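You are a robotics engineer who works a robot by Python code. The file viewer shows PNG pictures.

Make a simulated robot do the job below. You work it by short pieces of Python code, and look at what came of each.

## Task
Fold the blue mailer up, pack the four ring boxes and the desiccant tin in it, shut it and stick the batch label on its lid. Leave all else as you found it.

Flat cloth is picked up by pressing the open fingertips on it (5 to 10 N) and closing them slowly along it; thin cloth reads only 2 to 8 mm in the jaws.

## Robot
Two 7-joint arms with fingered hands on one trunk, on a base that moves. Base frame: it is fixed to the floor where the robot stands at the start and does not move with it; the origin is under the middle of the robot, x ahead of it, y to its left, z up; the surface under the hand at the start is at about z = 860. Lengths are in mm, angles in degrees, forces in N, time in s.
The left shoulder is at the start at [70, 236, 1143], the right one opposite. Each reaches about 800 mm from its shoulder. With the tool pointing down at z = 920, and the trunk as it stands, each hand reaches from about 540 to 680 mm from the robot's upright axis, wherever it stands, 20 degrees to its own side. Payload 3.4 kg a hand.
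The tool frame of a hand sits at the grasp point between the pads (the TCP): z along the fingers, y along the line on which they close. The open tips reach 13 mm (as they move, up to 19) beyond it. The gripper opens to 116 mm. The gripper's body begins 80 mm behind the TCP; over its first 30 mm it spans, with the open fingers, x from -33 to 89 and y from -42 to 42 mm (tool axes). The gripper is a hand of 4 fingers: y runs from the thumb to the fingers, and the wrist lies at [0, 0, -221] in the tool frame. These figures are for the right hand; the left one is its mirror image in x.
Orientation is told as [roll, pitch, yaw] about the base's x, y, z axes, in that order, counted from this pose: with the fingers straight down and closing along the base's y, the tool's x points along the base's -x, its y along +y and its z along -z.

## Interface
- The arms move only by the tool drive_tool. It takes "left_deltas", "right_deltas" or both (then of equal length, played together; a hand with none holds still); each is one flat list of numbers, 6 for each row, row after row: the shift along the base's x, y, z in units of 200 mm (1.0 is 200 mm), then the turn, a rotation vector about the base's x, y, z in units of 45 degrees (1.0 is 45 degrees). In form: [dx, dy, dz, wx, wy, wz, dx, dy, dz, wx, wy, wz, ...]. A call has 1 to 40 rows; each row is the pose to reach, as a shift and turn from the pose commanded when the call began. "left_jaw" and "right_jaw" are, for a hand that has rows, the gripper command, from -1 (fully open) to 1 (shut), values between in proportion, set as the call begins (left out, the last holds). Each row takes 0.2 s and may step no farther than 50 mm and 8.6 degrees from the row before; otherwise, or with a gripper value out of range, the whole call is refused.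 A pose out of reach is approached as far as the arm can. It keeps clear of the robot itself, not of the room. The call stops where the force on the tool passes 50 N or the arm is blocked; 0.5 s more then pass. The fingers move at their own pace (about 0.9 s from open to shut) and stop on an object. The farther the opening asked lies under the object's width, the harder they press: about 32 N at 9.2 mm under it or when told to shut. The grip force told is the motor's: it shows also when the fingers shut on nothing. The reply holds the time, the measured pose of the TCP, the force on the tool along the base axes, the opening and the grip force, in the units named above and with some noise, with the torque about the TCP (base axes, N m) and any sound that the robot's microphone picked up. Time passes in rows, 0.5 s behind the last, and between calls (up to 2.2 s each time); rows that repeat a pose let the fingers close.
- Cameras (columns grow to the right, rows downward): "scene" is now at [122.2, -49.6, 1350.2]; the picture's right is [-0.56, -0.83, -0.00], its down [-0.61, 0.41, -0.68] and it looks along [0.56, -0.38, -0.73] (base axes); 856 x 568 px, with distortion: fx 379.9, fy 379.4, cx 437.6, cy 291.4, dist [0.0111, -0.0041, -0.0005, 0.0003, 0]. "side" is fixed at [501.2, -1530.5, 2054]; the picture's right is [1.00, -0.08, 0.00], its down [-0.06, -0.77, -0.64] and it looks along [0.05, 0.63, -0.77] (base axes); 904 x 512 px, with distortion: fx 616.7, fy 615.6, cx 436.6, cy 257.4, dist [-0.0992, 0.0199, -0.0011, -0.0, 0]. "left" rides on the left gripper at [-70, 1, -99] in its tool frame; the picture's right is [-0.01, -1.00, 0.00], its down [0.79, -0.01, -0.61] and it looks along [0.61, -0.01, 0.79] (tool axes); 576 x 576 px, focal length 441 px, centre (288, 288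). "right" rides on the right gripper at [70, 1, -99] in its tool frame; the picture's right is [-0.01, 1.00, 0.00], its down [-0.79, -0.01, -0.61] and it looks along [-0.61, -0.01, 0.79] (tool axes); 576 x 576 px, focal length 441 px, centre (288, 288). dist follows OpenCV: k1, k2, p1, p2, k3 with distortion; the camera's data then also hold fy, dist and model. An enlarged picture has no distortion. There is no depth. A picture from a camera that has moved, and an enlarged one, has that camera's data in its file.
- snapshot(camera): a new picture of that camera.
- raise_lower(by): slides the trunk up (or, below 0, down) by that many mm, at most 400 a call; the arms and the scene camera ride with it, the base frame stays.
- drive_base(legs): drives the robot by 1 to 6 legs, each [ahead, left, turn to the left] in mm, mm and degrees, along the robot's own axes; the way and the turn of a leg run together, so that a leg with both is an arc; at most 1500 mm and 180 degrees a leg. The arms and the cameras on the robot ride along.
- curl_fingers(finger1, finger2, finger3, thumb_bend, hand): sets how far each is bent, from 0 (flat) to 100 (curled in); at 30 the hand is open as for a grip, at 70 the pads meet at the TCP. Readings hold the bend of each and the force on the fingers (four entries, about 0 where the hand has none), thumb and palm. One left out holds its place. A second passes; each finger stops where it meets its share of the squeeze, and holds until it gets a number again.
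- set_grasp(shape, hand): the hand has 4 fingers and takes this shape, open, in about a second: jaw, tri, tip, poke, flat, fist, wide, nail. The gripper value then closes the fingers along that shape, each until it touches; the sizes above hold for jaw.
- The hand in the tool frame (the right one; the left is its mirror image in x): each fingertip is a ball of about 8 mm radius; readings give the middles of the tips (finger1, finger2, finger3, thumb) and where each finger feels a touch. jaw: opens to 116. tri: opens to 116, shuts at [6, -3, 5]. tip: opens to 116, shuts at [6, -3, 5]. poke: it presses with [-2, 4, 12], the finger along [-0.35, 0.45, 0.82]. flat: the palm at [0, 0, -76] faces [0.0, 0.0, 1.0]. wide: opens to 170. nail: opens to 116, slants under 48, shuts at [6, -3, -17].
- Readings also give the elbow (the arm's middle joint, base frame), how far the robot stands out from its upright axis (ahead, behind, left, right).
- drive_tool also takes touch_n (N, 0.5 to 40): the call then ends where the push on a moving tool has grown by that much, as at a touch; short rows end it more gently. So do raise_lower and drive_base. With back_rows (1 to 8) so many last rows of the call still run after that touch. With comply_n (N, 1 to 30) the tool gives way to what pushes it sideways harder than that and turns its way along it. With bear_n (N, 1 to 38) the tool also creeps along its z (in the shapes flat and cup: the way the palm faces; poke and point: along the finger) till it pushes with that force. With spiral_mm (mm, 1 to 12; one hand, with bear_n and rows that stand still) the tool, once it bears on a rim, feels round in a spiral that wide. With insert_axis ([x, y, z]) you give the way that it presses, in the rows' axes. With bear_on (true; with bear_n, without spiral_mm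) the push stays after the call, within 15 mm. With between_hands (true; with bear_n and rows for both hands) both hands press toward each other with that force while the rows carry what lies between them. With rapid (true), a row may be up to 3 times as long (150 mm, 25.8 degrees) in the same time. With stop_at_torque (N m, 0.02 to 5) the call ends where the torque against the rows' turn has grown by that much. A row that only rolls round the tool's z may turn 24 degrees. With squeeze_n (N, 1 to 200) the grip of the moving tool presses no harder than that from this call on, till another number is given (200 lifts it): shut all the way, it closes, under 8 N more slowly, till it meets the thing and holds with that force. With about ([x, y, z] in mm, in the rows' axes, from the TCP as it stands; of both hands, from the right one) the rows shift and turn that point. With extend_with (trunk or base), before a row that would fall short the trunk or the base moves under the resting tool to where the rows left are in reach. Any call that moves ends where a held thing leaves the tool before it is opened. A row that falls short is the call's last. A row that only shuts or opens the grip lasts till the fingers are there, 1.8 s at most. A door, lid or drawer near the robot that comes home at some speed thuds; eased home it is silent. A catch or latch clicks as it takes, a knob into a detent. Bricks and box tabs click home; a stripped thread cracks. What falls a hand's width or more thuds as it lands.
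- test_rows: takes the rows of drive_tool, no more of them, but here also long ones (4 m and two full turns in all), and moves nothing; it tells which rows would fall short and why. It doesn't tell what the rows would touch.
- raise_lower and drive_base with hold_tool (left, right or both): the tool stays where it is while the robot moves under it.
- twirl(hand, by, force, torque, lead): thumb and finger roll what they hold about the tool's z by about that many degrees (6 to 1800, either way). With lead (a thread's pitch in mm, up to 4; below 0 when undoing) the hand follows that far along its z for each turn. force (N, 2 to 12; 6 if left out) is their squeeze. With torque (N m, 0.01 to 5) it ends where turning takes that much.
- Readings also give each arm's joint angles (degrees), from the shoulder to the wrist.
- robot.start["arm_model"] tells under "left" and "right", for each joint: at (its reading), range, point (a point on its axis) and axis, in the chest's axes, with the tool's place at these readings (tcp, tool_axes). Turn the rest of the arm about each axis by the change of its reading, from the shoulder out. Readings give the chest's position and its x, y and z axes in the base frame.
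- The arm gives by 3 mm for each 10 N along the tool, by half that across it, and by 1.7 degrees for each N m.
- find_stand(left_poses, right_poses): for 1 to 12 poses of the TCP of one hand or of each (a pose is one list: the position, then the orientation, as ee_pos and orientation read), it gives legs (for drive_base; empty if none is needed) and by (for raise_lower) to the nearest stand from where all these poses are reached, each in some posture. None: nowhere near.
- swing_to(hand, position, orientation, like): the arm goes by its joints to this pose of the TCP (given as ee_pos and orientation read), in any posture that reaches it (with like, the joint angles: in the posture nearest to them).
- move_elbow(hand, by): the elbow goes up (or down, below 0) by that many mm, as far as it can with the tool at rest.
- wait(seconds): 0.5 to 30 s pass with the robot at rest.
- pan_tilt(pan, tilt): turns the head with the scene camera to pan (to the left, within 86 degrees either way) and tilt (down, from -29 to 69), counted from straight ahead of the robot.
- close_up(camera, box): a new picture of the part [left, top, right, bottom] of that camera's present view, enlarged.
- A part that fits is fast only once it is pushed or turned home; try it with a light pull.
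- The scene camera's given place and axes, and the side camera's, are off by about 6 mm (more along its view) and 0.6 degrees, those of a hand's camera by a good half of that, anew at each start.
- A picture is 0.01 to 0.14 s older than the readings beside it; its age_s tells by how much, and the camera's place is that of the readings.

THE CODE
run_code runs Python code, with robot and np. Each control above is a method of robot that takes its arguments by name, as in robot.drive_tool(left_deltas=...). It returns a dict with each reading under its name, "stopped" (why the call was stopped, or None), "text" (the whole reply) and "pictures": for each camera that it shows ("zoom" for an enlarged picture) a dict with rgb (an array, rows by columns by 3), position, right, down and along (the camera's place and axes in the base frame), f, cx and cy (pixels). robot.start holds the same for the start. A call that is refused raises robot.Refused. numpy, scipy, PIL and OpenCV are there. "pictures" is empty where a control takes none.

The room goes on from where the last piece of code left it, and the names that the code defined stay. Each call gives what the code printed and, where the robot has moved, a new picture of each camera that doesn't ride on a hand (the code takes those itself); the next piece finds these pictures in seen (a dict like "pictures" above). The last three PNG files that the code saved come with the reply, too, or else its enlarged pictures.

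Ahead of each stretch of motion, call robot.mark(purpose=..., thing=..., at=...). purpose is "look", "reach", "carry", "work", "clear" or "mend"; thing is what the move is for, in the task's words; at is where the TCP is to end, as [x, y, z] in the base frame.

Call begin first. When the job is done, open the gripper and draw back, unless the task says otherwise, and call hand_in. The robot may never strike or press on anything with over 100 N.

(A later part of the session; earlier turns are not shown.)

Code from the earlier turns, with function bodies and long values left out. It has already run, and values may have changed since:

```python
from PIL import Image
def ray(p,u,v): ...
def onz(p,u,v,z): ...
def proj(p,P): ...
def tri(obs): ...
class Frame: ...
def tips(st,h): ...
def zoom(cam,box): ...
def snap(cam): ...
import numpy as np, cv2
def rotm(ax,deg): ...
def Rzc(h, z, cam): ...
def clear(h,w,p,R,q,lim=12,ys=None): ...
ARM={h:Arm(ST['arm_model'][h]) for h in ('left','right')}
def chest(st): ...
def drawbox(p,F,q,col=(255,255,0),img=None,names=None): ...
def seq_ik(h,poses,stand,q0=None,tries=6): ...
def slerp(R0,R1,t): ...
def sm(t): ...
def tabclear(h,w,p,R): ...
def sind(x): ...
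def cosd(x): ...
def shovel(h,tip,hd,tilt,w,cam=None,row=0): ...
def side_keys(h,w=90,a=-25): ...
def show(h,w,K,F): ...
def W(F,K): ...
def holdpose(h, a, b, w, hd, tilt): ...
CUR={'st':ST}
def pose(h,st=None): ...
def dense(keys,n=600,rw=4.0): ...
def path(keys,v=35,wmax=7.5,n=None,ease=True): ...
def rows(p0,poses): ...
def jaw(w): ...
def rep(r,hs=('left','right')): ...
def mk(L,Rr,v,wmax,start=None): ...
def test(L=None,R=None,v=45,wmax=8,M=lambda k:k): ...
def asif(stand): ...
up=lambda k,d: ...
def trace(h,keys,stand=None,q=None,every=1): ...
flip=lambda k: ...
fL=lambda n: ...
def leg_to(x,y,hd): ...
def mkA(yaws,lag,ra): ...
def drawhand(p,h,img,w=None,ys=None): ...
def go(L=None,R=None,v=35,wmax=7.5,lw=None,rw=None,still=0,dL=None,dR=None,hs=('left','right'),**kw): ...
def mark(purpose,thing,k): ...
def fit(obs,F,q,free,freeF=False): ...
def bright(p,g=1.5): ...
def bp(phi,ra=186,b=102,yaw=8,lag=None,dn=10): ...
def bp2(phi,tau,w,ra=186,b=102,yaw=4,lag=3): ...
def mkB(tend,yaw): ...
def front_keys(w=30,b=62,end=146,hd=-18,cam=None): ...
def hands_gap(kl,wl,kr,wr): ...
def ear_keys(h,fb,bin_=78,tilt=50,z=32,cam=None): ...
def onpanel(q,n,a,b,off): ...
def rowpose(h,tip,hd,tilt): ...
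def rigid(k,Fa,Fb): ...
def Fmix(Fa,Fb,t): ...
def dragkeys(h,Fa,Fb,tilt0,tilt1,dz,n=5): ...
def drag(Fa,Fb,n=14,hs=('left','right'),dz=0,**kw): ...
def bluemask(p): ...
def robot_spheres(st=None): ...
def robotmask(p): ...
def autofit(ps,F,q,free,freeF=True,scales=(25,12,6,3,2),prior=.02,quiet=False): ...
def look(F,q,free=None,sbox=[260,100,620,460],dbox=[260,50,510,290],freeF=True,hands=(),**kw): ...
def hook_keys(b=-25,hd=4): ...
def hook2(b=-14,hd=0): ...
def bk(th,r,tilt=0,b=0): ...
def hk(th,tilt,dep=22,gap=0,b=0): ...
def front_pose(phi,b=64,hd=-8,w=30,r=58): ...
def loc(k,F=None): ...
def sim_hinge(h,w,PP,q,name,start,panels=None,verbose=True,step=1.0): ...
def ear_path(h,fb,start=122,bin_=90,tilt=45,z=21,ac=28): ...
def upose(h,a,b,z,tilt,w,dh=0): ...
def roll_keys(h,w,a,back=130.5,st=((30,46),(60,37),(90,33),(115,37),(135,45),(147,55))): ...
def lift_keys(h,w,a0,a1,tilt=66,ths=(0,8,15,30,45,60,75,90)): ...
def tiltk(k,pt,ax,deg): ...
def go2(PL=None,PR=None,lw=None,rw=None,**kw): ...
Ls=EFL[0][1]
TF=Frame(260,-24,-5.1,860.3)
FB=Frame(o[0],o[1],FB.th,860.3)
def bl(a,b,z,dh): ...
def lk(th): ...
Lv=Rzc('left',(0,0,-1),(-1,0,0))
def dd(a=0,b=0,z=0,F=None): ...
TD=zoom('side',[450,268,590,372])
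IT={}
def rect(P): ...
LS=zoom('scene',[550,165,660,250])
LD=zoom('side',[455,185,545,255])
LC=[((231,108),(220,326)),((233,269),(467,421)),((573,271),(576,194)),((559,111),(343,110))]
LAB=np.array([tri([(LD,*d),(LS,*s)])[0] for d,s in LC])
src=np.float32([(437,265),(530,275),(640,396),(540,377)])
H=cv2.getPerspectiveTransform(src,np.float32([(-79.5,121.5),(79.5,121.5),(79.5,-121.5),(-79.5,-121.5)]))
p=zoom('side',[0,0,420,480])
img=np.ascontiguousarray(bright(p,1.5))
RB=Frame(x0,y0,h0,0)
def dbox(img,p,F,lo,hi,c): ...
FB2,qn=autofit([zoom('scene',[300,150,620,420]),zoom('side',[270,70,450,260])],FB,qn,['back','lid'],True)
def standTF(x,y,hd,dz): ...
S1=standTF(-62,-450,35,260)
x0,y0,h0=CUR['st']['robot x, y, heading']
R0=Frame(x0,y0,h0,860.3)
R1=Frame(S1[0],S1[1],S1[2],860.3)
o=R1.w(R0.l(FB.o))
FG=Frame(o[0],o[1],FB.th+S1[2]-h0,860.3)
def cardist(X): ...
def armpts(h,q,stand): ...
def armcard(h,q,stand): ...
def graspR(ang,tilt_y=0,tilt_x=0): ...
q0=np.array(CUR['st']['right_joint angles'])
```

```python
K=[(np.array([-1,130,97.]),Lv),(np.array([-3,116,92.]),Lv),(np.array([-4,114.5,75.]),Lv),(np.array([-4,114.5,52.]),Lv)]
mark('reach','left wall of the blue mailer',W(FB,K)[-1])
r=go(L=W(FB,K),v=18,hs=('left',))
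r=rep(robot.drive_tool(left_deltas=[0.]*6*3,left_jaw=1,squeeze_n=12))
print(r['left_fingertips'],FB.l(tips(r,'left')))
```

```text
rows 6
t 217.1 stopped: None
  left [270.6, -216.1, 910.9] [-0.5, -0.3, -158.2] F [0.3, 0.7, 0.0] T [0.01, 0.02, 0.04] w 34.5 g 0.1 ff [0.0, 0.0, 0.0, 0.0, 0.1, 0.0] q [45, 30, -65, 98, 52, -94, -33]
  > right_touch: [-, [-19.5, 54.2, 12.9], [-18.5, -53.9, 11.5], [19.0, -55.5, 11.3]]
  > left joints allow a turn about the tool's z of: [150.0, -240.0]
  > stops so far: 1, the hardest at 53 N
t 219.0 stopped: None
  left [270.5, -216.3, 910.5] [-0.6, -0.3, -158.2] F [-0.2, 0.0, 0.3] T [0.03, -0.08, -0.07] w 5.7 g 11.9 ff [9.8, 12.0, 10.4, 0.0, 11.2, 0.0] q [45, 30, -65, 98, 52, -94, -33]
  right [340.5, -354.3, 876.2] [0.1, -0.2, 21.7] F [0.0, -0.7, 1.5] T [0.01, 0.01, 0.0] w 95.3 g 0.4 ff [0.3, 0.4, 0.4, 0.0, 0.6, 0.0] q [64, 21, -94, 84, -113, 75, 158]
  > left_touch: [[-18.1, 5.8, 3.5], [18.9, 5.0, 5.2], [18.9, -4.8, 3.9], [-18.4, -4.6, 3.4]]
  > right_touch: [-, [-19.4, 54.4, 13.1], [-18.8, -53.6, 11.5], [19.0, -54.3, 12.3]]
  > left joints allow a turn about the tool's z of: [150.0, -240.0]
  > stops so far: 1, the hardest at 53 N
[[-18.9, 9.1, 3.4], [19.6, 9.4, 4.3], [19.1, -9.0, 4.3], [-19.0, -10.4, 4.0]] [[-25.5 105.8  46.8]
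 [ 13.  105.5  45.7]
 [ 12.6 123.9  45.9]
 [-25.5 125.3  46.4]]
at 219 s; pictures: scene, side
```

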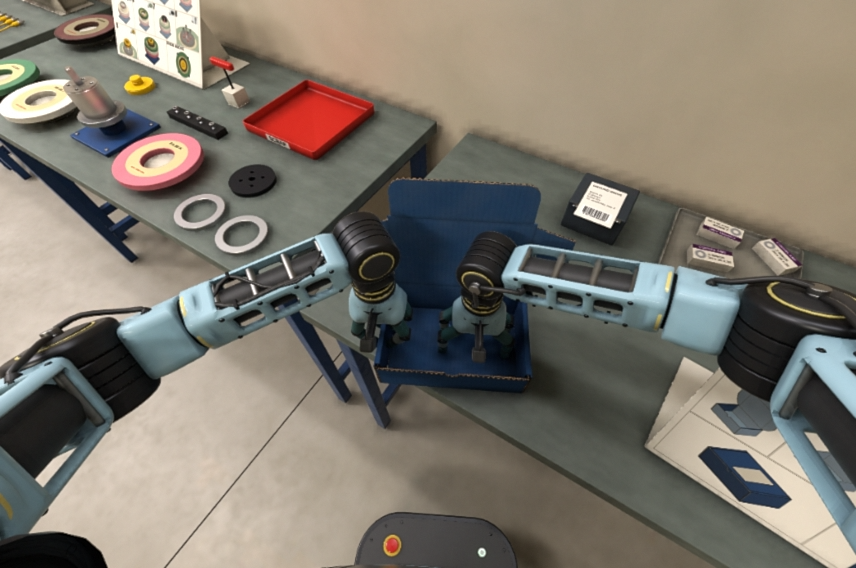

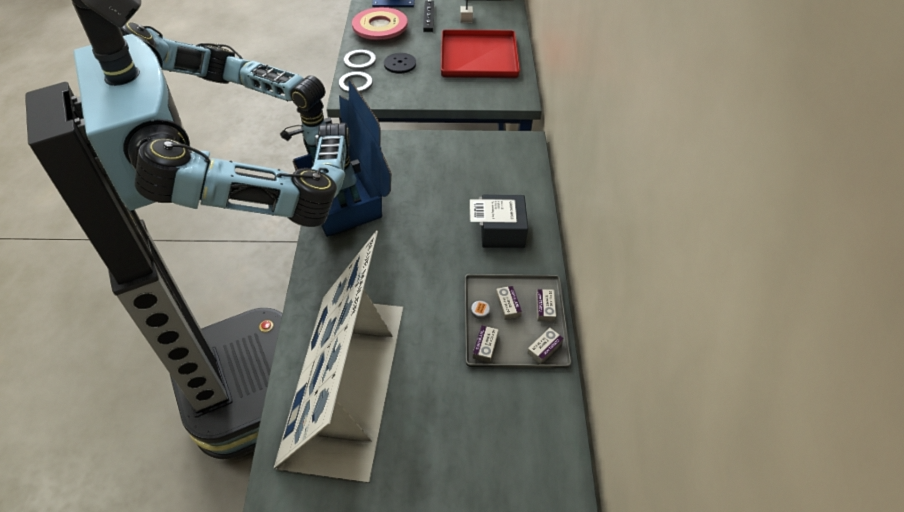

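```python
mark('clear','blue mailer',up(pose('right'),100))
r=rep(robot.raise_lower(by=100,hold_tool='left'))
print(r['chest position'],r['right_elbow'],r['left_elbow'],loc(pose('right'))[0])
leg=leg_to(*S1[:3]); print(leg)
```

```text
t 221.2 stopped: None
  left [271.1, -216.0, 910.4] [-0.5, -0.4, -158.2] F [0.7, 0.2, 0.3] T [-0.01, -0.04, -0.02] w 5.6 g 11.7 ff [10.7, 12.0, 11.6, 0.0, 11.3, 0.1] q [40, 25, -70, 82, 46, -80, -38]
  right [341.4, -355.7, 974.0] [0.1, -0.2, 21.7] F [-0.6, 0.7, 0.1] T [0.0, 0.0, 0.0] w 97.8 g 0.1 ff [0.0, 0.0, 0.1, 0.0, 0.0, 0.0] q [65, 21, -94, 84, -113, 75, 158]
  > left_touch: [[-19.6, 5.0, 3.1], [19.6, 5.4, 4.5], [19.2, -5.4, 4.0], [-19.0, -4.8, 3.5]]
  > stops so far: 1, the hardest at 53 N
[-90.6, -479.7, 1401.0] [307.4, -644.5, 1283.7] [7.1, -84.6, 1208.0] [  7.3 -40.9 113.7]
[234.79220893918347, -95.37210398095529, 7.799999999999997]
at 221 s; pictures: scene, side
```

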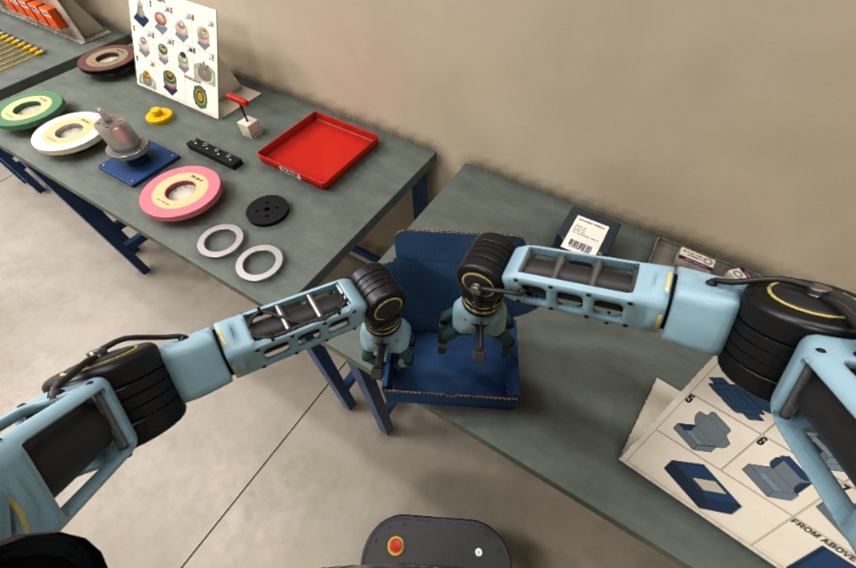

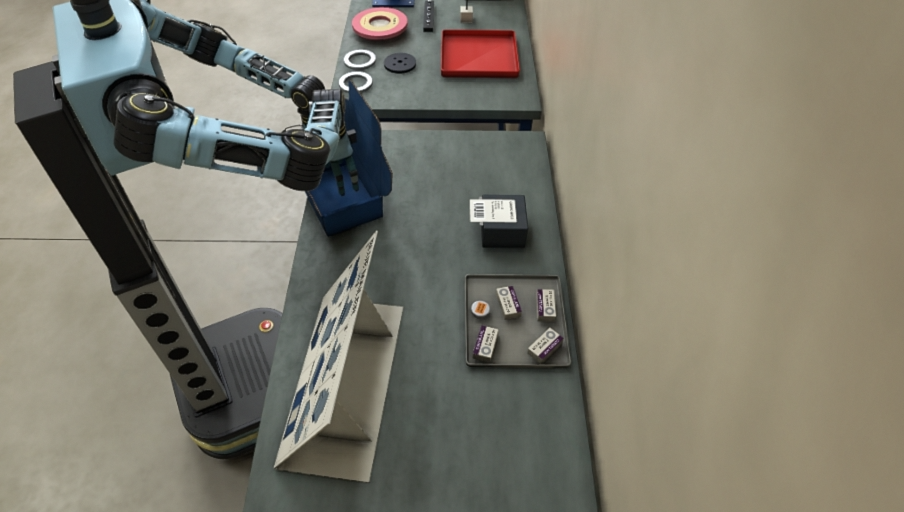

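```python
mark('carry','blue mailer',rigid(pose('left'),FB,FG))
r=rep(robot.drive_base(legs=[leg])); print(r['robot x, y, heading'],r['chest position'])
x1,y1,h1=r['robot x, y, heading']; R1=Frame(x1,y1,h1,860.3); o=R1.w(R0.l(FB.o)); FG=Frame(o[0],o[1],FB.th+h1-h0,860.3)
FB,qn=look(FG,qn,['back','lid'],sbox=[300,180,600,440],dbox=[330,60,520,250])
print(TF.l(FB.o),FB.th+5.1,loc(pose('left'))[0],loc(pose('right'))[0])
```

```text
t 224.0 stopped: None
  left [482.7, -151.7, 910.8] [-0.5, -0.4, -150.4] F [-0.4, -0.5, -0.2] T [0.03, -0.02, -0.01] w 5.5 g 12.1 ff [11.1, 11.4, 11.7, 0.0, 10.9, 0.0] q [40, 25, -70, 82, 46, -80, -38]
  right [570.6, -279.3, 975.2] [0.3, -0.3, 29.6] F [-0.3, 0.9, -0.7] T [-0.01, 0.02, -0.03] w 97.8 g 0.1 ff [0.0, 0.0, 0.0, 0.0, 0.1, 0.0] q [65, 21, -94, 84, -113, 75, 158]
  > left_touch: [[-19.8, 5.2, 5.0], [19.0, 4.2, 5.4], [19.1, -5.1, 4.8], [-19.0, -5.3, 4.1]]
  > stops so far: 1, the hardest at 53 N
[160.3, -468.1, 30.2] [160.5, -462.3, 1401.8]
fit [ 546.9 -247.9] 30.1 {'back': 84.5, 'lid': 1.4, 'earBL': 90, 'earBR': 90, 'front': 88, 'earFL': 90, 'earFR': 90, 'outR': 90, 'inR': 180, 'outL': 90, 'inL': 180} median 1.13 n 437
[ 305.7 -197.6    0. ] 35.21762967645839 [ -7.3 115.5  50.5] [  4.7 -39.  114.9]
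at 224 s; pictures: scene, side, a.png, b.png
```

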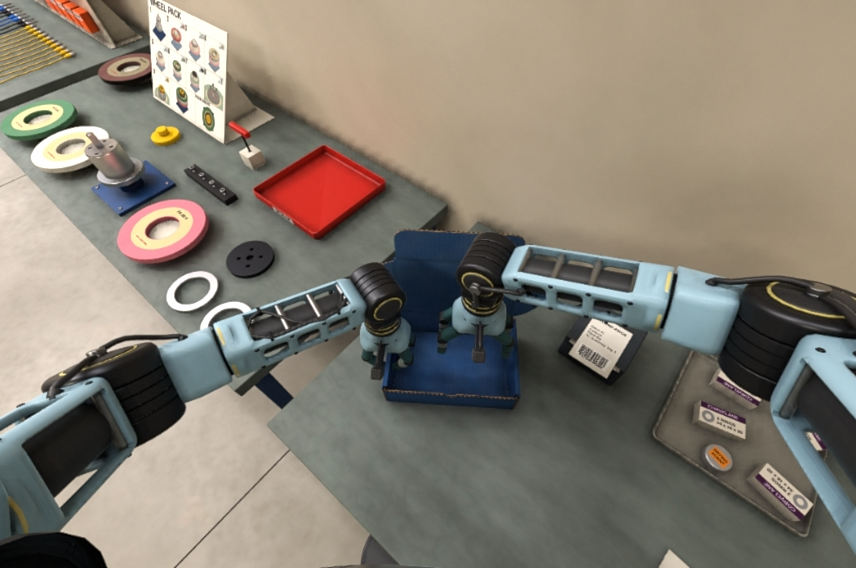

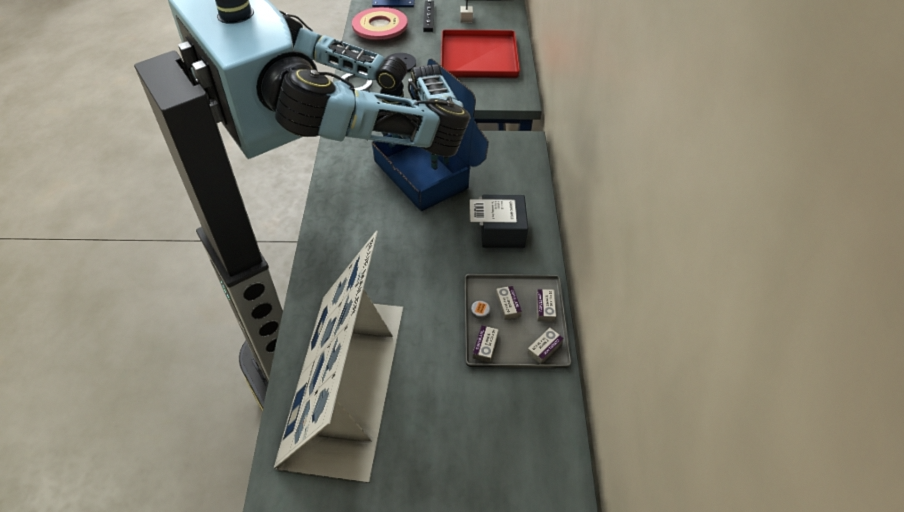

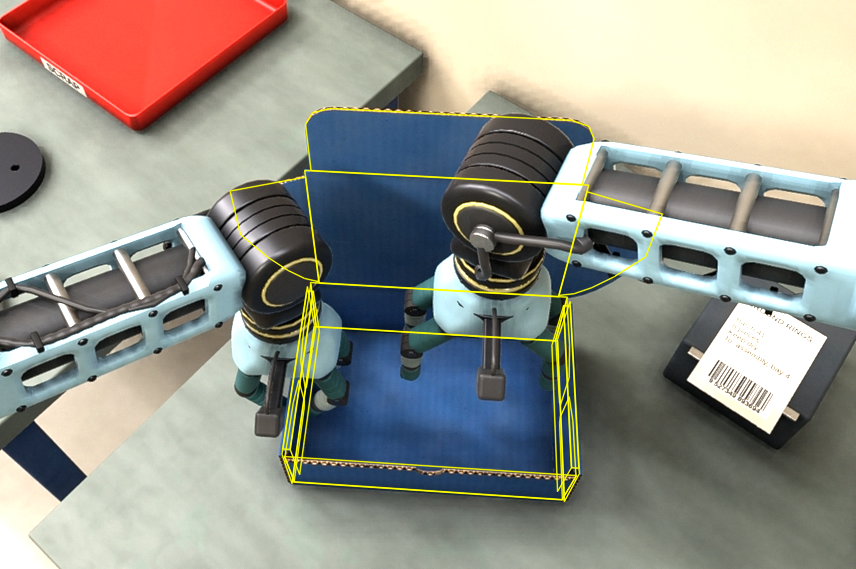

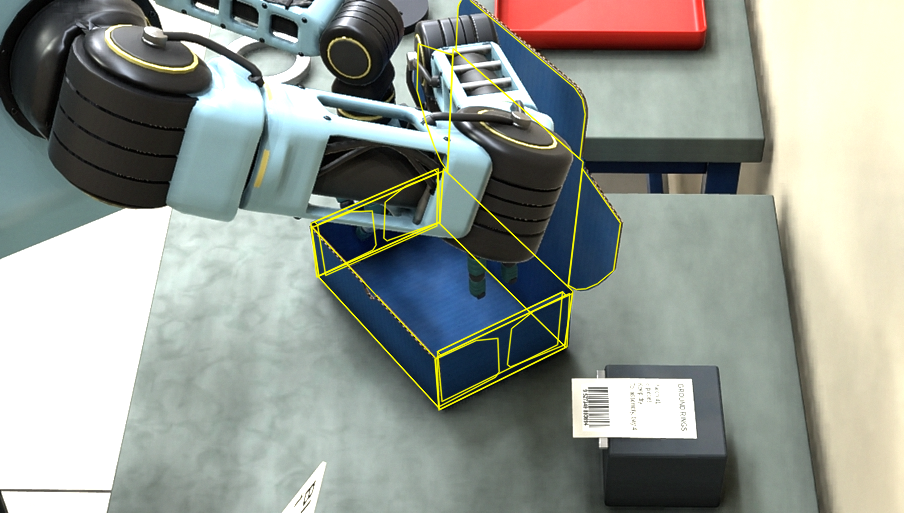

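```python
TS2=zoom('scene',[640,370,850,545]); Image.fromarray(bright(TS2,1.3)).save('a.png')
T3=zoom('scene',[690,432,750,482]); Image.fromarray(bright(T3,1.3)).save('b.png')
T4=zoom('side',[460,290,505,325]); Image.fromarray(bright(T4,1.3)).save('c.png')
print(TF.l(TS2['position']))
```

```text
[  49.8 -369.5  730.1]
at 224 s; pictures: a.png, b.png, c.png
```

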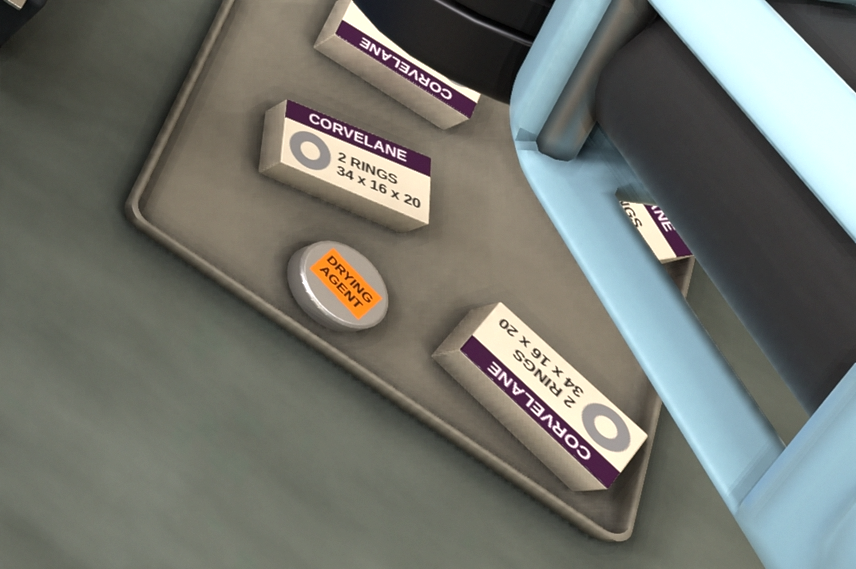

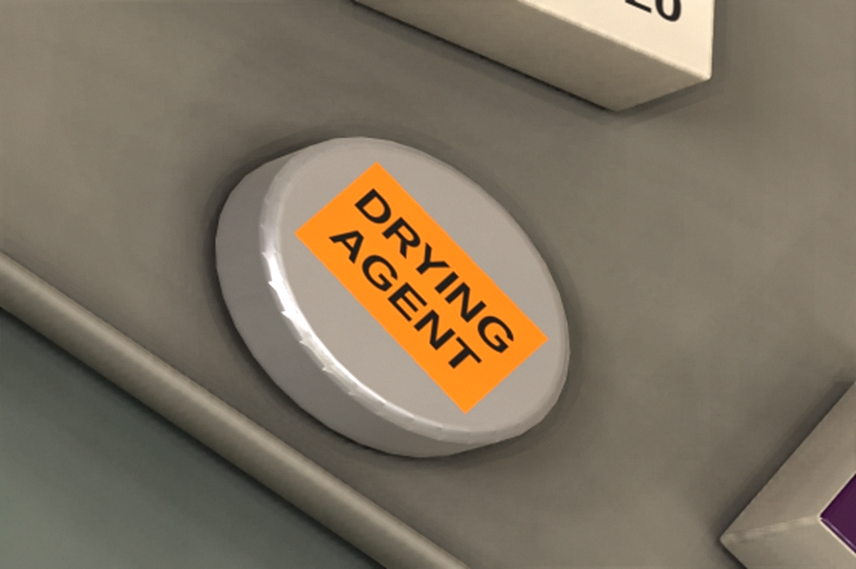

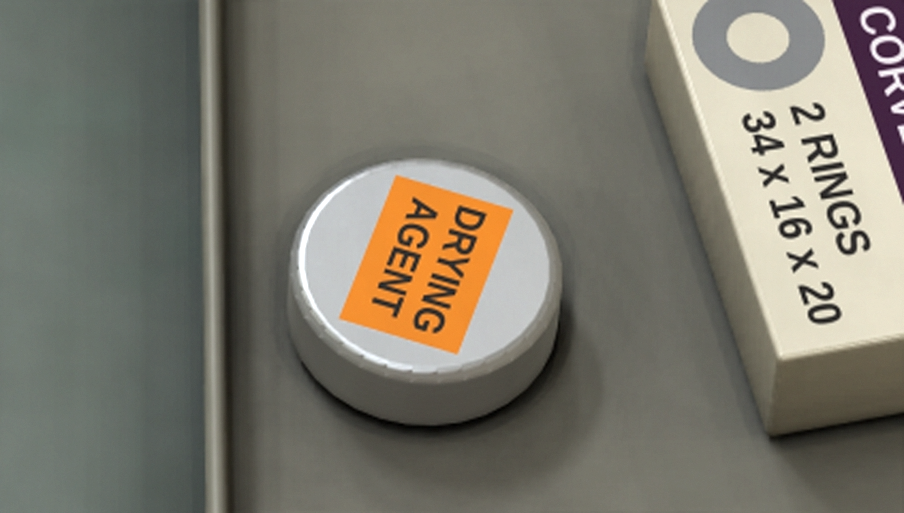

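```python
X=[tri([(T4,*d),(T3,*s)]) for d,s in (((397,175),(295,235)),((513,209),(376,162)),((458,354),(547,340)),((339,318),(466,412)))]
print([np.round(TF.l(x[0]),1).tolist() for x in X],[round(float(x[1][0]),1) for x in X]); TIN=np.mean([x[0] for x in X],0); print(TIN,TF.l(TIN))
XD=[tri([(TD,*d),(TS2,*s)]) for d,s in (((261,281),(461,349)),((344,299),(499,302)),((307,438),(647,435)),((222,417),(608,488)))]
print([np.round(TF.l(x[0]),1).tolist() for x in XD],[round(float(x[1][0]),1) for x in XD]); print(rect([x[0] for x in XD]),IT['D'])
XA=[tri([(TD,*d),(TS2,*s)]) for d,s in (((414,87),(287,100)),((458,212),(431,157)),((377,227),(428,224)),((335,100),(280,163)))]
print(rect([x[0] for x in XA]),IT['A'])
# tin height: near silhouette in the side picture
T=onz(T4,425,381,TIN[2]-1); o,d=ray(T4,424,425); t=((T-o)[:2]@d[:2])/(d[:2]@d[:2]); print('tin bottom z',(o+d*t)[2],'dia',np.linalg.norm(onz(T4,290,270,TIN[2])-onz(T4,562,272,TIN[2])))
print('rim',[np.round(TF.l(onz(T4,u,270,872.5)),1).tolist() for u in (201,224)])
print('tray corner',TF.l(tri([(TD,184,33),(TS2,127,206)])[0]),TF.l(tri([(TD,188,470),(TS2,626,538)])[0]))
```

```text
[[456.8, -648.1, 18.7], [475.6, -654.5, 18.6], [465.7, -682.8, 18.5], [447.0, -676.2, 18.9]] [1.3, 1.1, 1.2, 1.0]
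[ 660.3 -727.7  879. ] [ 461.3 -665.4   18.7]
[[461.2, -718.4, 26.2], [498.6, -727.8, 25.9], [478.7, -800.8, 25.9], [441.2, -790.6, 25.9]] [0.8, 1.4, 1.3, 1.3]
(array([ 660.6, -822.2,  886.3]), np.float64(69.54958470215433)) (array([ 661.8, -821.2,  885.7]), np.float64(69.69109533285868))
(array([ 727.6, -715.1,  886.3]), np.float64(-82.31267015538968)) (array([ 728.2, -714.7,  885.7]), np.float64(-82.620090393647))
tin bottom z 865.3584621625507 dia 43.87157452455791
rim [[426.1, -661.9, 12.2], [429.8, -661.9, 12.2]]
tray corner [ 429.2 -561.6   10.8] [ 428.  -809.7   13.8]
at 224 s; pictures: none, as the robot has not moved
```

```python
def wpath(keys): return keys
RT=graspR(175-0.1)
tin=TIN+TF.R@np.array([1.0,0,0])
hov=(np.r_[tin[:2],860.3+80],RT)
kR=pose('right')
KR=[(TF.w(np.array([372,-390,128.])),slerp(kR[1],RT,.4)),(TF.w(np.array([445,-610,112.])),slerp(kR[1],RT,.95)),hov]
k0=loc(pose('left'))
KL=W(FB,[(k0[0]+[0,1,30],Lv),(np.array([-2,130,102.]),slerp(Lv,Ls,.1)),(np.array([30,210,120.]),slerp(Lv,Ls,.9))])
for p,R in path([kR]+KR,40)[:6]: print(np.round(FB.l(p)),clear('right',96,*loc((p,R)),qn,20))
for p,R in path([pose('left')]+KL,15): print(np.round(FB.l(p)),clear('left',34,*loc((p,R)),qn,9))
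S1=(*CUR['st']['robot x, y, heading'],259)
q=trace('right',KR); print(armcard('right',q,S1))
_=test(L=KL,R=KR)
```

```text
[ -1. -52. 117.] {}
[-14. -84. 121.] {}
[ -28. -118.  124.] {}
[ -41. -153.  127.] {}
[ -54. -187.  128.] {}
[ -66. -222.  128.] {}
[ -7. 116.  56.] {}
[ -7. 116.  69.] {}
[ -7. 117.  82.] {}
[ -5. 122.  94.] {}
[ -1. 132. 103.] {}
[  3. 144. 109.] {}
[  8. 156. 113.] {}
[ 13. 168. 116.] {}
[ 18. 181. 118.] {}
[ 23. 193. 119.] {}
[ 28. 205. 120.] {}
[ 30. 210. 120.] {}
0 [  22   45  -46  112 -133   92  152] err 0 marg 15 elbow [ 509.  -738.7 1217.7]
1 [ -30   62    7  110 -122   77  138] err 0 marg 21 elbow [ 425.4 -860.1 1279.2]
2 [ -33   60   10  100 -121   71  129] err 0 marg 33 elbow [ 413.1 -862.9 1276.2]
69
every row is in reach
left fingertips at the last pose, as now bent (base frame): [[457.0, -69.0, 983.0], [490.0, -51.0, 983.0], [482.0, -37.0, 970.0], [449.0, -56.0, 970.0]]
right fingertips at the last pose, as now bent (base frame): [[647.0, -670.0, 935.0], [685.0, -673.0, 935.0], [675.0, -785.0, 935.0], [637.0, -782.0, 935.0]]
at 224 s; pictures: scene, side
```

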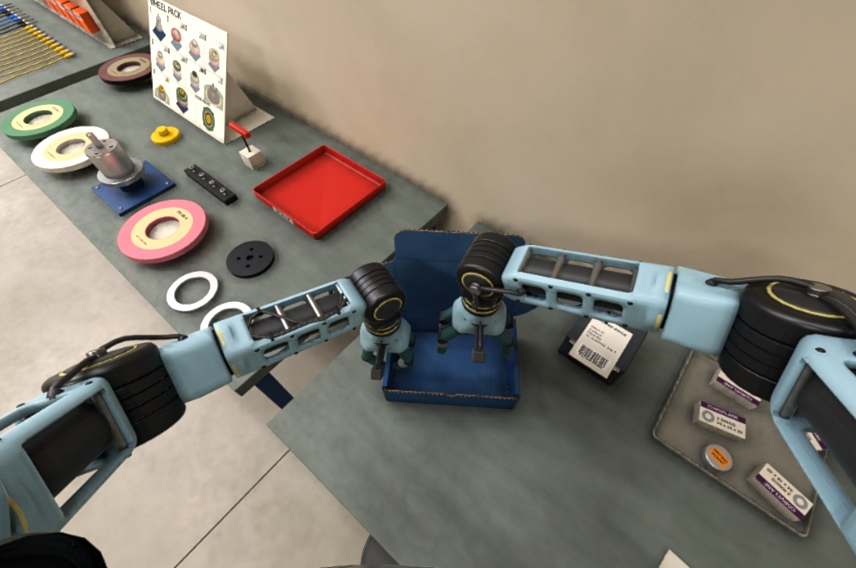

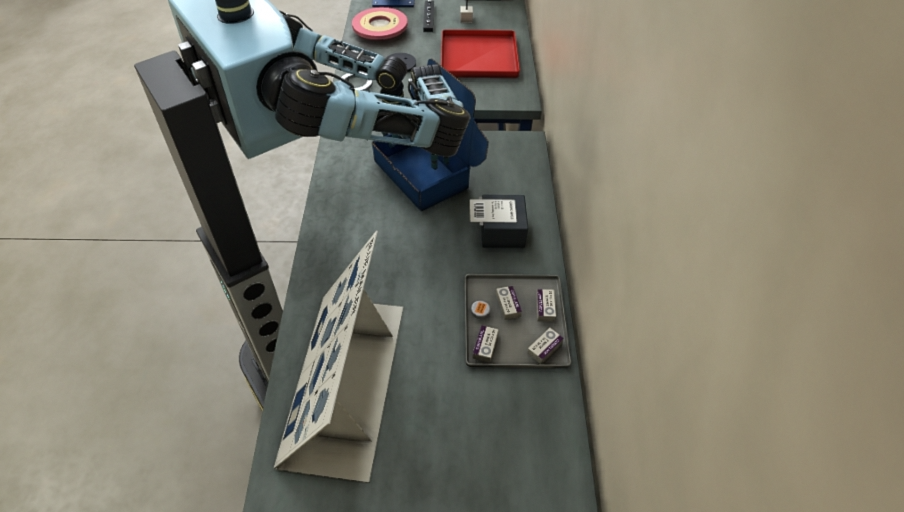

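```python
mark('reach','desiccant tin',np.r_[tin[:2],879.])
KR1=[KR[0],(TF.w(np.array([415,-520,122.])),slerp(kR[1],RT,.72))]
PL=[pose('left')]+path([pose('left')]+KL,30); PR=path([kR]+KR1,38,n=len(PL))
r=go2(PL,PR,lw=34,rw=46)
def cardnow(): q=CUR['st']['right_joint angles']; print('elbow',np.round(TF.l(np.array(CUR['st']['right_elbow']))),'card gap',armcard('right',q,S1)); return armcard('right',q,S1)
if cardnow()>70:
    r=go(R=KR[1:],v=30,hs=('right',)); cardnow()
ph=snap('right'); img=np.ascontiguousarray(bright(ph,1.3))
def drawitems(p,img):
    t=np.linspace(0,2*np.pi,40); cv2.polylines(img,[np.int32(proj(p,TIN+np.c_[22*np.cos(t),22*np.sin(t),0*t]))],True,(0,255,0),1)
    for n in 'ABCD':
        if n in IT:
            c,a=IT[n]; cv2.polylines(img,[np.int32(proj(p,c+np.array([(37.7,19.7,0),(37.7,-19.7,0),(-37.7,-19.7,0),(-37.7,19.7,0)])@rotm((0,0,1),a).T))],True,(0,255,0),1)
    return img
Image.fromarray(drawitems(ph,img)).save('a.png')
```

```text
rows 10
t 227.2 stopped: None
  left [467.8, -50.7, 979.7] [40.5, 0.0, -149.6] F [-0.6, 0.5, -0.5] T [0.04, 0.0, 0.04] w 34.8 g 0.1 ff [0.0, 0.0, 0.1, 0.0, 0.0, 0.0] q [29, 45, -43, 77, 95, -68, -84]
  right [628.6, -575.1, 981.9] [0.1, 0.0, 4.9] F [-0.4, 0.9, 0.3] T [0.02, 0.01, 0.01] w 45.7 g 0.1 ff [0.1, 0.0, 0.0, 0.1, 0.1, 0.0] q [59, 78, -94, 116, -113, 62, 159]
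  > left joints allow a turn about the tool's z of: [80.0, -260.0]
  > right joints allow a turn about the tool's z of: [10.0, -330.0]
  > stops so far: 1, the hardest at 53 N
elbow [ 339. -774.  494.] card gap 151
rows 8
t 229.3 stopped: None
  right [659.5, -731.4, 939.4] [0.0, 0.1, -5.4] F [-0.8, -0.2, 0.5] T [-0.06, -0.03, 0.0] w 45.7 g 0.0 ff [0.0, 0.0, 0.0, 0.1, 0.1, 0.0] q [51, 91, -97, 102, -101, 45, 141]
  > right joints allow a turn about the tool's z of: [30.0, -310.0]
  > stops so far: 1, the hardest at 53 N
elbow [ 305. -814.  522.] card gap 149
at 229 s; pictures: scene, side, a.png
```

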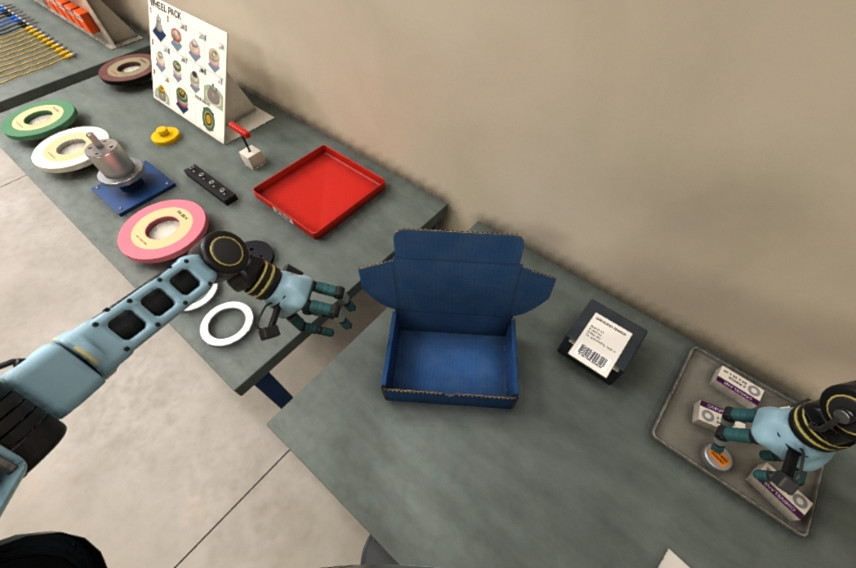

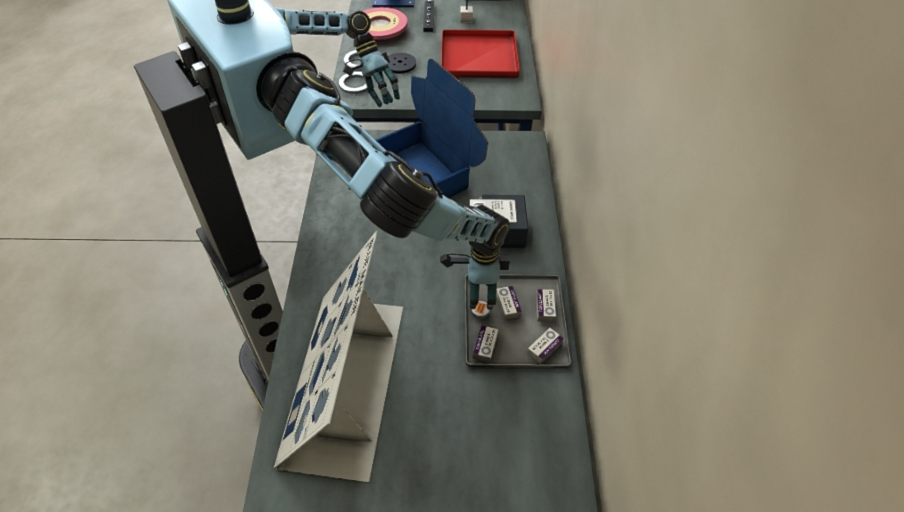

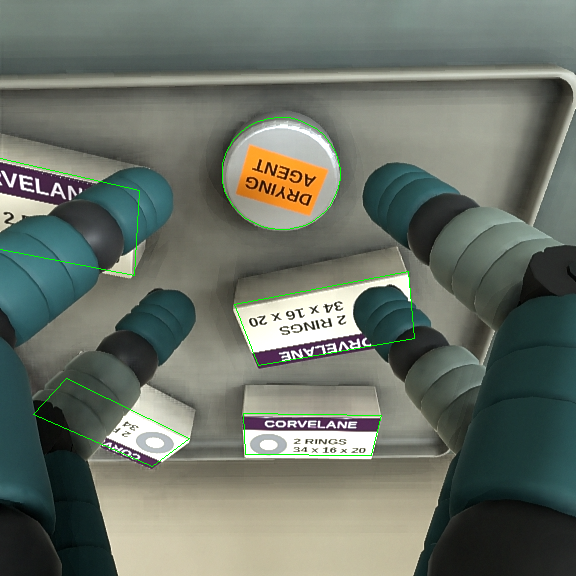

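```python
g=(np.r_[tin[:2],860.3+19.5],RT)
r=go(R=[up(g,30),up(g,16)],v=22,hs=('right',)); print(pose('right')[0]-g[0])
r=go(R=[g],v=8,touch_n=4,hs=('right',)); print(pose('right')[0]-g[0])
if abs(r['right_contact_force'][2])<2.5:
    r=rep(robot.drive_tool(right_deltas=[0.]*6*2,right_jaw=1,squeeze_n=8),('right',)); print(r['right_fingertips'])
ph=snap('right'); Image.fromarray(drawitems(ph,np.ascontiguousarray(bright(ph,1.3)))).save('a.png')
```

```text
rows 2
t 230.2 stopped: None
  right [659.3, -729.3, 896.8] [-0.1, 0.0, -5.4] F [-1.0, 0.6, -0.3] T [0.01, 0.0, -0.03] w 45.7 g 0.1 ff [0.0, 0.0, 0.0, 0.0, 0.0, 0.1] q [47, 83, -98, 93, -102, 40, 142]
  > right joints allow a turn about the tool's z of: [30.0, -310.0]
  > stops so far: 1, the hardest at 53 N
[-2.  -1.5 17. ]
rows 3
t 231.4 stopped: None
  right [663.1, -726.5, 879.2] [0.1, -0.2, -4.8] F [-0.1, 0.5, 0.3] T [0.05, -0.01, -0.04] w 45.7 g 0.1 ff [0.0, 0.0, 0.0, 0.1, 0.0, 0.0] q [46, 80, -99, 90, -101, 37, 140]
  > right joints allow a turn about the tool's z of: [30.0, -310.0]
  > stops so far: 1, the hardest at 53 N
[ 1.8  1.3 -0.6]
t 233.1 stopped: None
  right [663.1, -726.7, 879.1] [0.2, -0.3, -4.9] F [0.3, 0.6, -0.3] T [-0.01, -0.03, -0.01] w 25.5 g 5.8 ff [6.7, 3.0, 6.9, 0.0, 2.7, 0.1] q [46, 80, -99, 90, -101, 37, 141]
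  > right_touch: [[14.5, 15.1, 4.5], [-15.0, 16.1, 4.1], [-14.3, -16.7, 5.0], [15.5, -15.7, 2.7]]
  > right joints allow a turn about the tool's z of: [30.0, -310.0]
  > stops so far: 1, the hardest at 53 N
[[18.9, 19.1, 4.1], [-19.2, 17.9, 4.5], [-18.8, -21.1, 5.1], [19.3, -17.6, 2.3]]
at 233 s; pictures: scene, side, a.png
```

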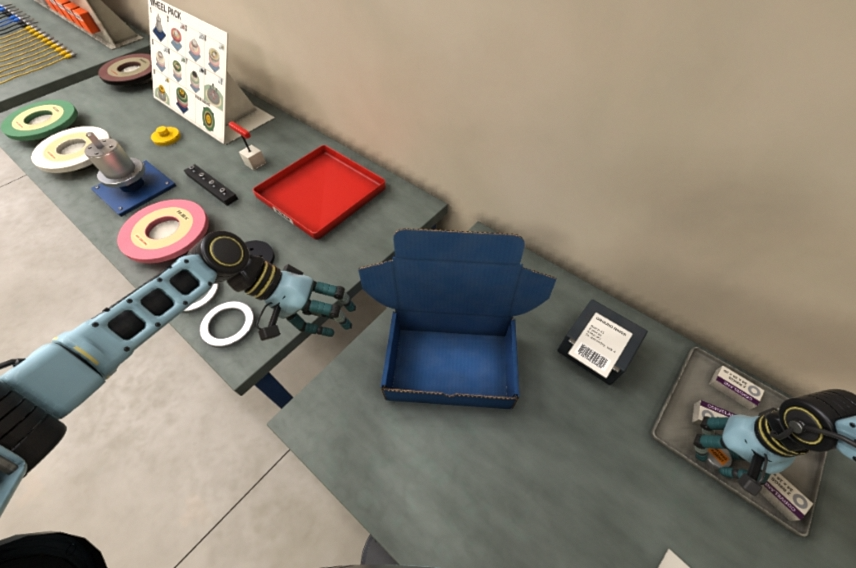

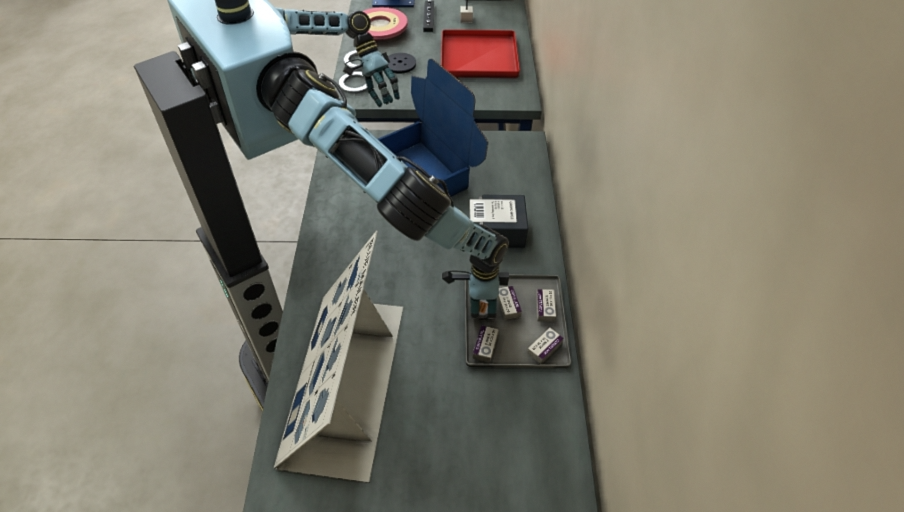

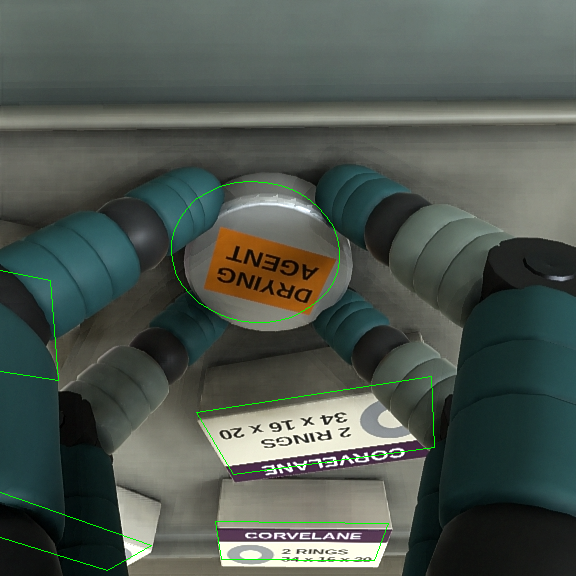

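```python
FB,qn=look(FB,qn,['back','lid','front'],sbox=[330,205,580,425],dbox=[350,50,510,220])
print(TF.l(FB.o),FB.th+5.1)
RP=graspR(FB.th+180)
def carry_keys(k0,a,b,z):
    pl=(FB.w(np.array([a,b,z])),RP); t0=TF.l(k0[0])
    return [up(k0,35),(TF.w(np.array([t0[0]*.75+.25*400,t0[1]+45,110.])),slerp(k0[1],RP,.15)),(TF.w(np.array([375,-410,138.])),slerp(k0[1],RP,.75)),(FB.w(np.array([a-4,b-45,132.])),RP),(FB.w(np.array([a,b-2,105.])),RP),up(pl,45),up(pl,14)]
K=carry_keys(pose('right'),-40,-48,18.1)
for p,R in path([pose('right')]+K,20)[-16:]: print(np.round(FB.l(p)),clear('right',26,*loc((p,R)),qn,20))
_=test(R=K)
```

```text
fit [ 546.  -247.9] 30.1 {'back': 85.8, 'lid': -0.5, 'earBL': 90, 'earBR': 90, 'front': 88.3, 'earFL': 90, 'earFR': 90, 'outR': 90, 'inR': 180, 'outL': 90, 'inL': 180} median 0.83 n 518
[ 304.8 -197.6    0. ] 35.23010262225257
[ -73. -247.  137.] {}
[ -68. -227.  138.] {}
[ -64. -208.  138.] {}
[ -60. -189.  138.] {}
[ -56. -170.  137.] {}
[ -52. -150.  136.] {}
[ -49. -131.  135.] {}
[ -46. -111.  134.] {}
[-44. -92. 132.] {}
[-42. -73. 126.] {}
[-40. -57. 115.] {}
[-40. -49.  98.] {'front': (19.1, 'f4 tip')}
[-40. -48.  78.] {'front': (11.6, 'f4 tip')}
[-40. -48.  58.] {'front': (11.0, 'f1 tip'), 'outR': (19.9, 'f3 prox'), 'spR': (14.9, 'f3 prox'), 'inR': (14.9, 'f3 prox')}
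[-40. -48.  40.] {'front': (9.6, 'f1 prox'), 'earFR': (13.7, 'f4 prox'), 'outR': (15.6, 'f3 prox'), 'spR': (9.8, 'f3 prox'), 'inR': (9.6, 'f3 prox')}
[-40. -48.  32.] {'base': (16.1, 'f1 tip'), 'front': (9.4, 'f1 prox'), 'earFR': (13.6, 'f4 prox'), 'outR': (15.6, 'f3 prox'), 'spR': (12.0, 'f3 prox'), 'inR': (9.6, 'f3 prox')}
every row is in reach
right fingertips at the last pose, as now bent (base frame): [[510.0, -302.0, 889.0], [543.0, -284.0, 889.0], [563.0, -317.0, 888.0], [529.0, -334.0, 890.0]]
at 233 s; pictures: scene, side, a.png, b.png
```

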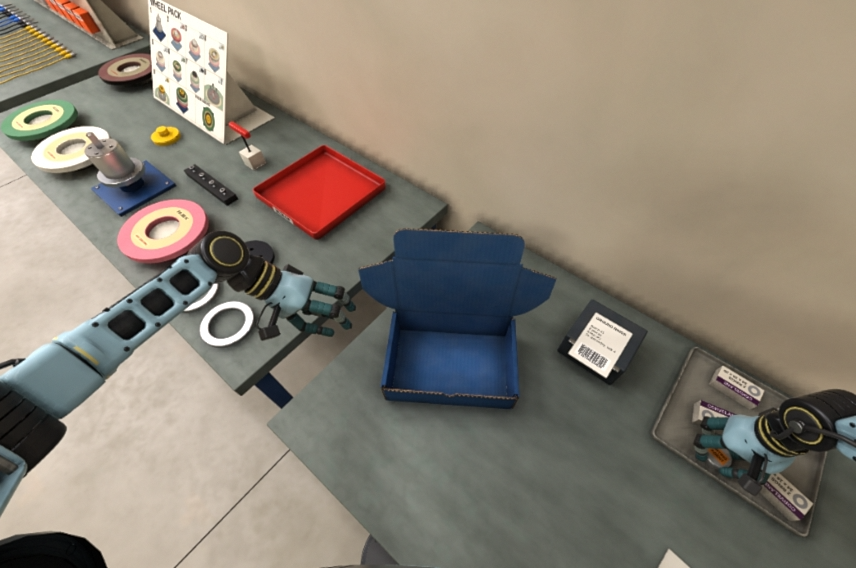

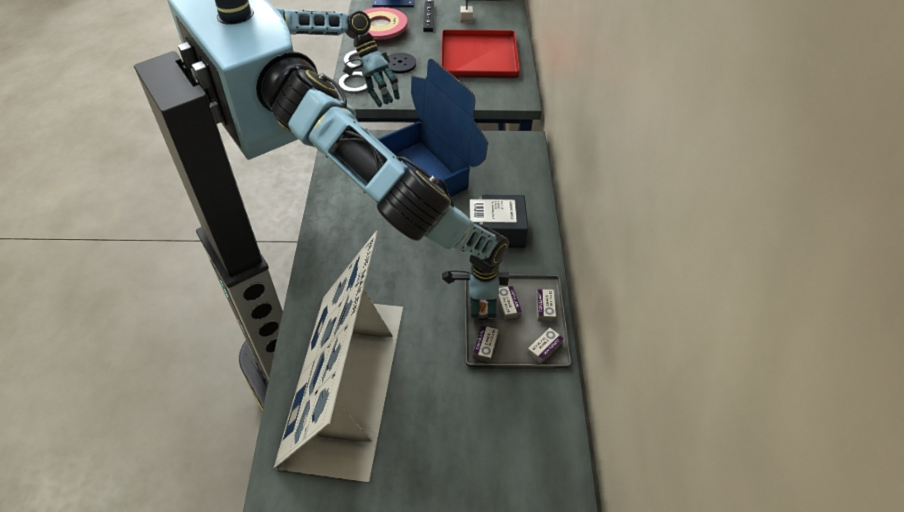

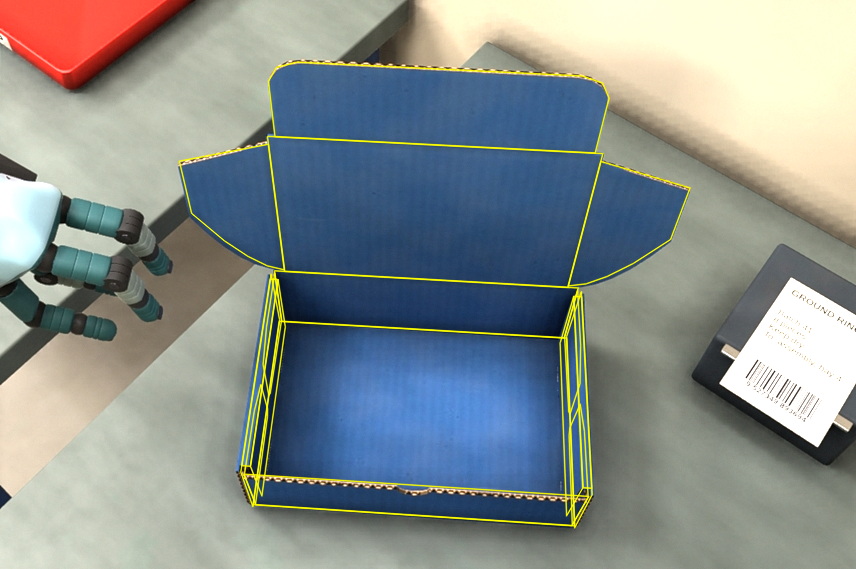

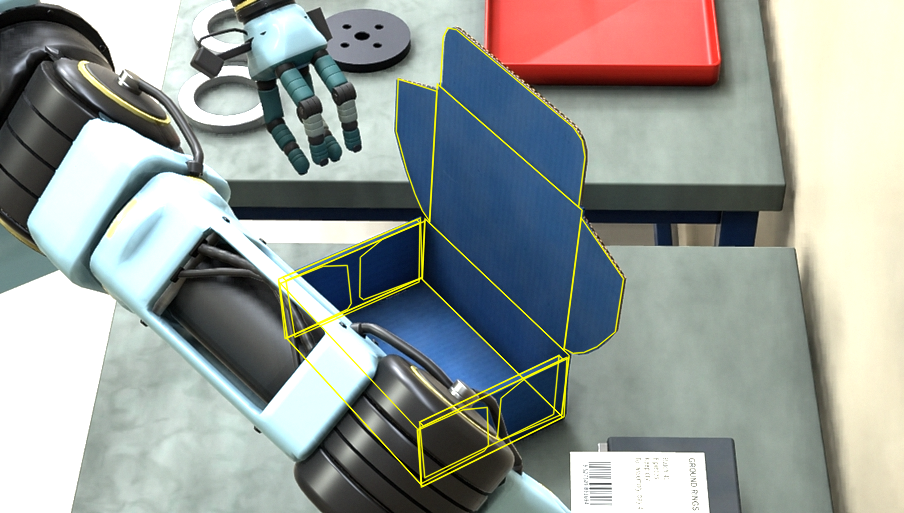

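```python
K=carry_keys(pose('right'),-40,-45,18.1)
mark('carry','desiccant tin',FB.w(np.array([-40,-45,18.1])))
r=go(R=K,v=[16,28,40,42,36,28,22,16],hs=('right',)); print(loc(pose('right'))[0]); cardnow()
if r['stopped'] is None and r['right_width']>15:
    r=go(R=[(FB.w(np.array([-40,-45,13.])),RP)],v=4,touch_n=2.5,hs=('right',)); print(loc(pose('right'))[0])
ph=snap('right'); Image.fromarray(drawbox(ph,FB,qn,img=np.ascontiguousarray(bright(ph,1.5)))).save('a.png')
```

```text
rows 20
t 238.3 stopped: None
  right [533.8, -305.0, 892.6] [-0.3, 0.0, 30.2] F [1.1, -0.4, -0.1] T [-0.01, 0.0, -0.02] w 23.2 g 5.5 ff [8.4, 2.0, 8.2, 0.1, 1.4, 0.1] q [55, 20, -98, 81, -122, 68, 160]
  > right_touch: [[14.8, 15.0, 3.6], [-16.1, 14.1, 3.8], [-15.1, -15.9, 3.8], [16.3, -14.6, 4.1]]
  > right joints allow a turn about the tool's z of: [40.0, -340.0]
  > stops so far: 1, the hardest at 53 N
[-39.2 -43.2  32.3]
elbow [ 345. -528.  386.] card gap 129
rows 7
t 240.4 stopped: stopped in row 7 (right hand): the force on the tool changed by as much as was asked; the commanded pose now lies on the row's line, as far along as the tool got
  right [533.3, -306.7, 876.3] [-0.4, 0.1, 30.2] F [-0.1, 0.1, 0.2] T [0.0, -0.02, 0.01] w 22.9 g 6.6 ff [9.3, 2.2, 9.1, 0.1, 1.2, 0.1] q [54, 19, -98, 78, -123, 66, 159]
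  > right_touch: [[14.9, 14.9, 3.4], [-16.0, 13.8, 4.1], [-14.7, -15.8, 3.2], [16.0, -14.1, 3.5]]
  > right joints allow a turn about the tool's z of: [40.0, -340.0]
  > stops so far: 1, the hardest at 53 N
  > stopped in row 7 (right hand): the force on the tool changed by as much as was asked; the commanded pose now lies on the row's line, as far along as the tool got
[-40.5 -44.5  16. ]
at 240 s; pictures: scene, side, a.png
```

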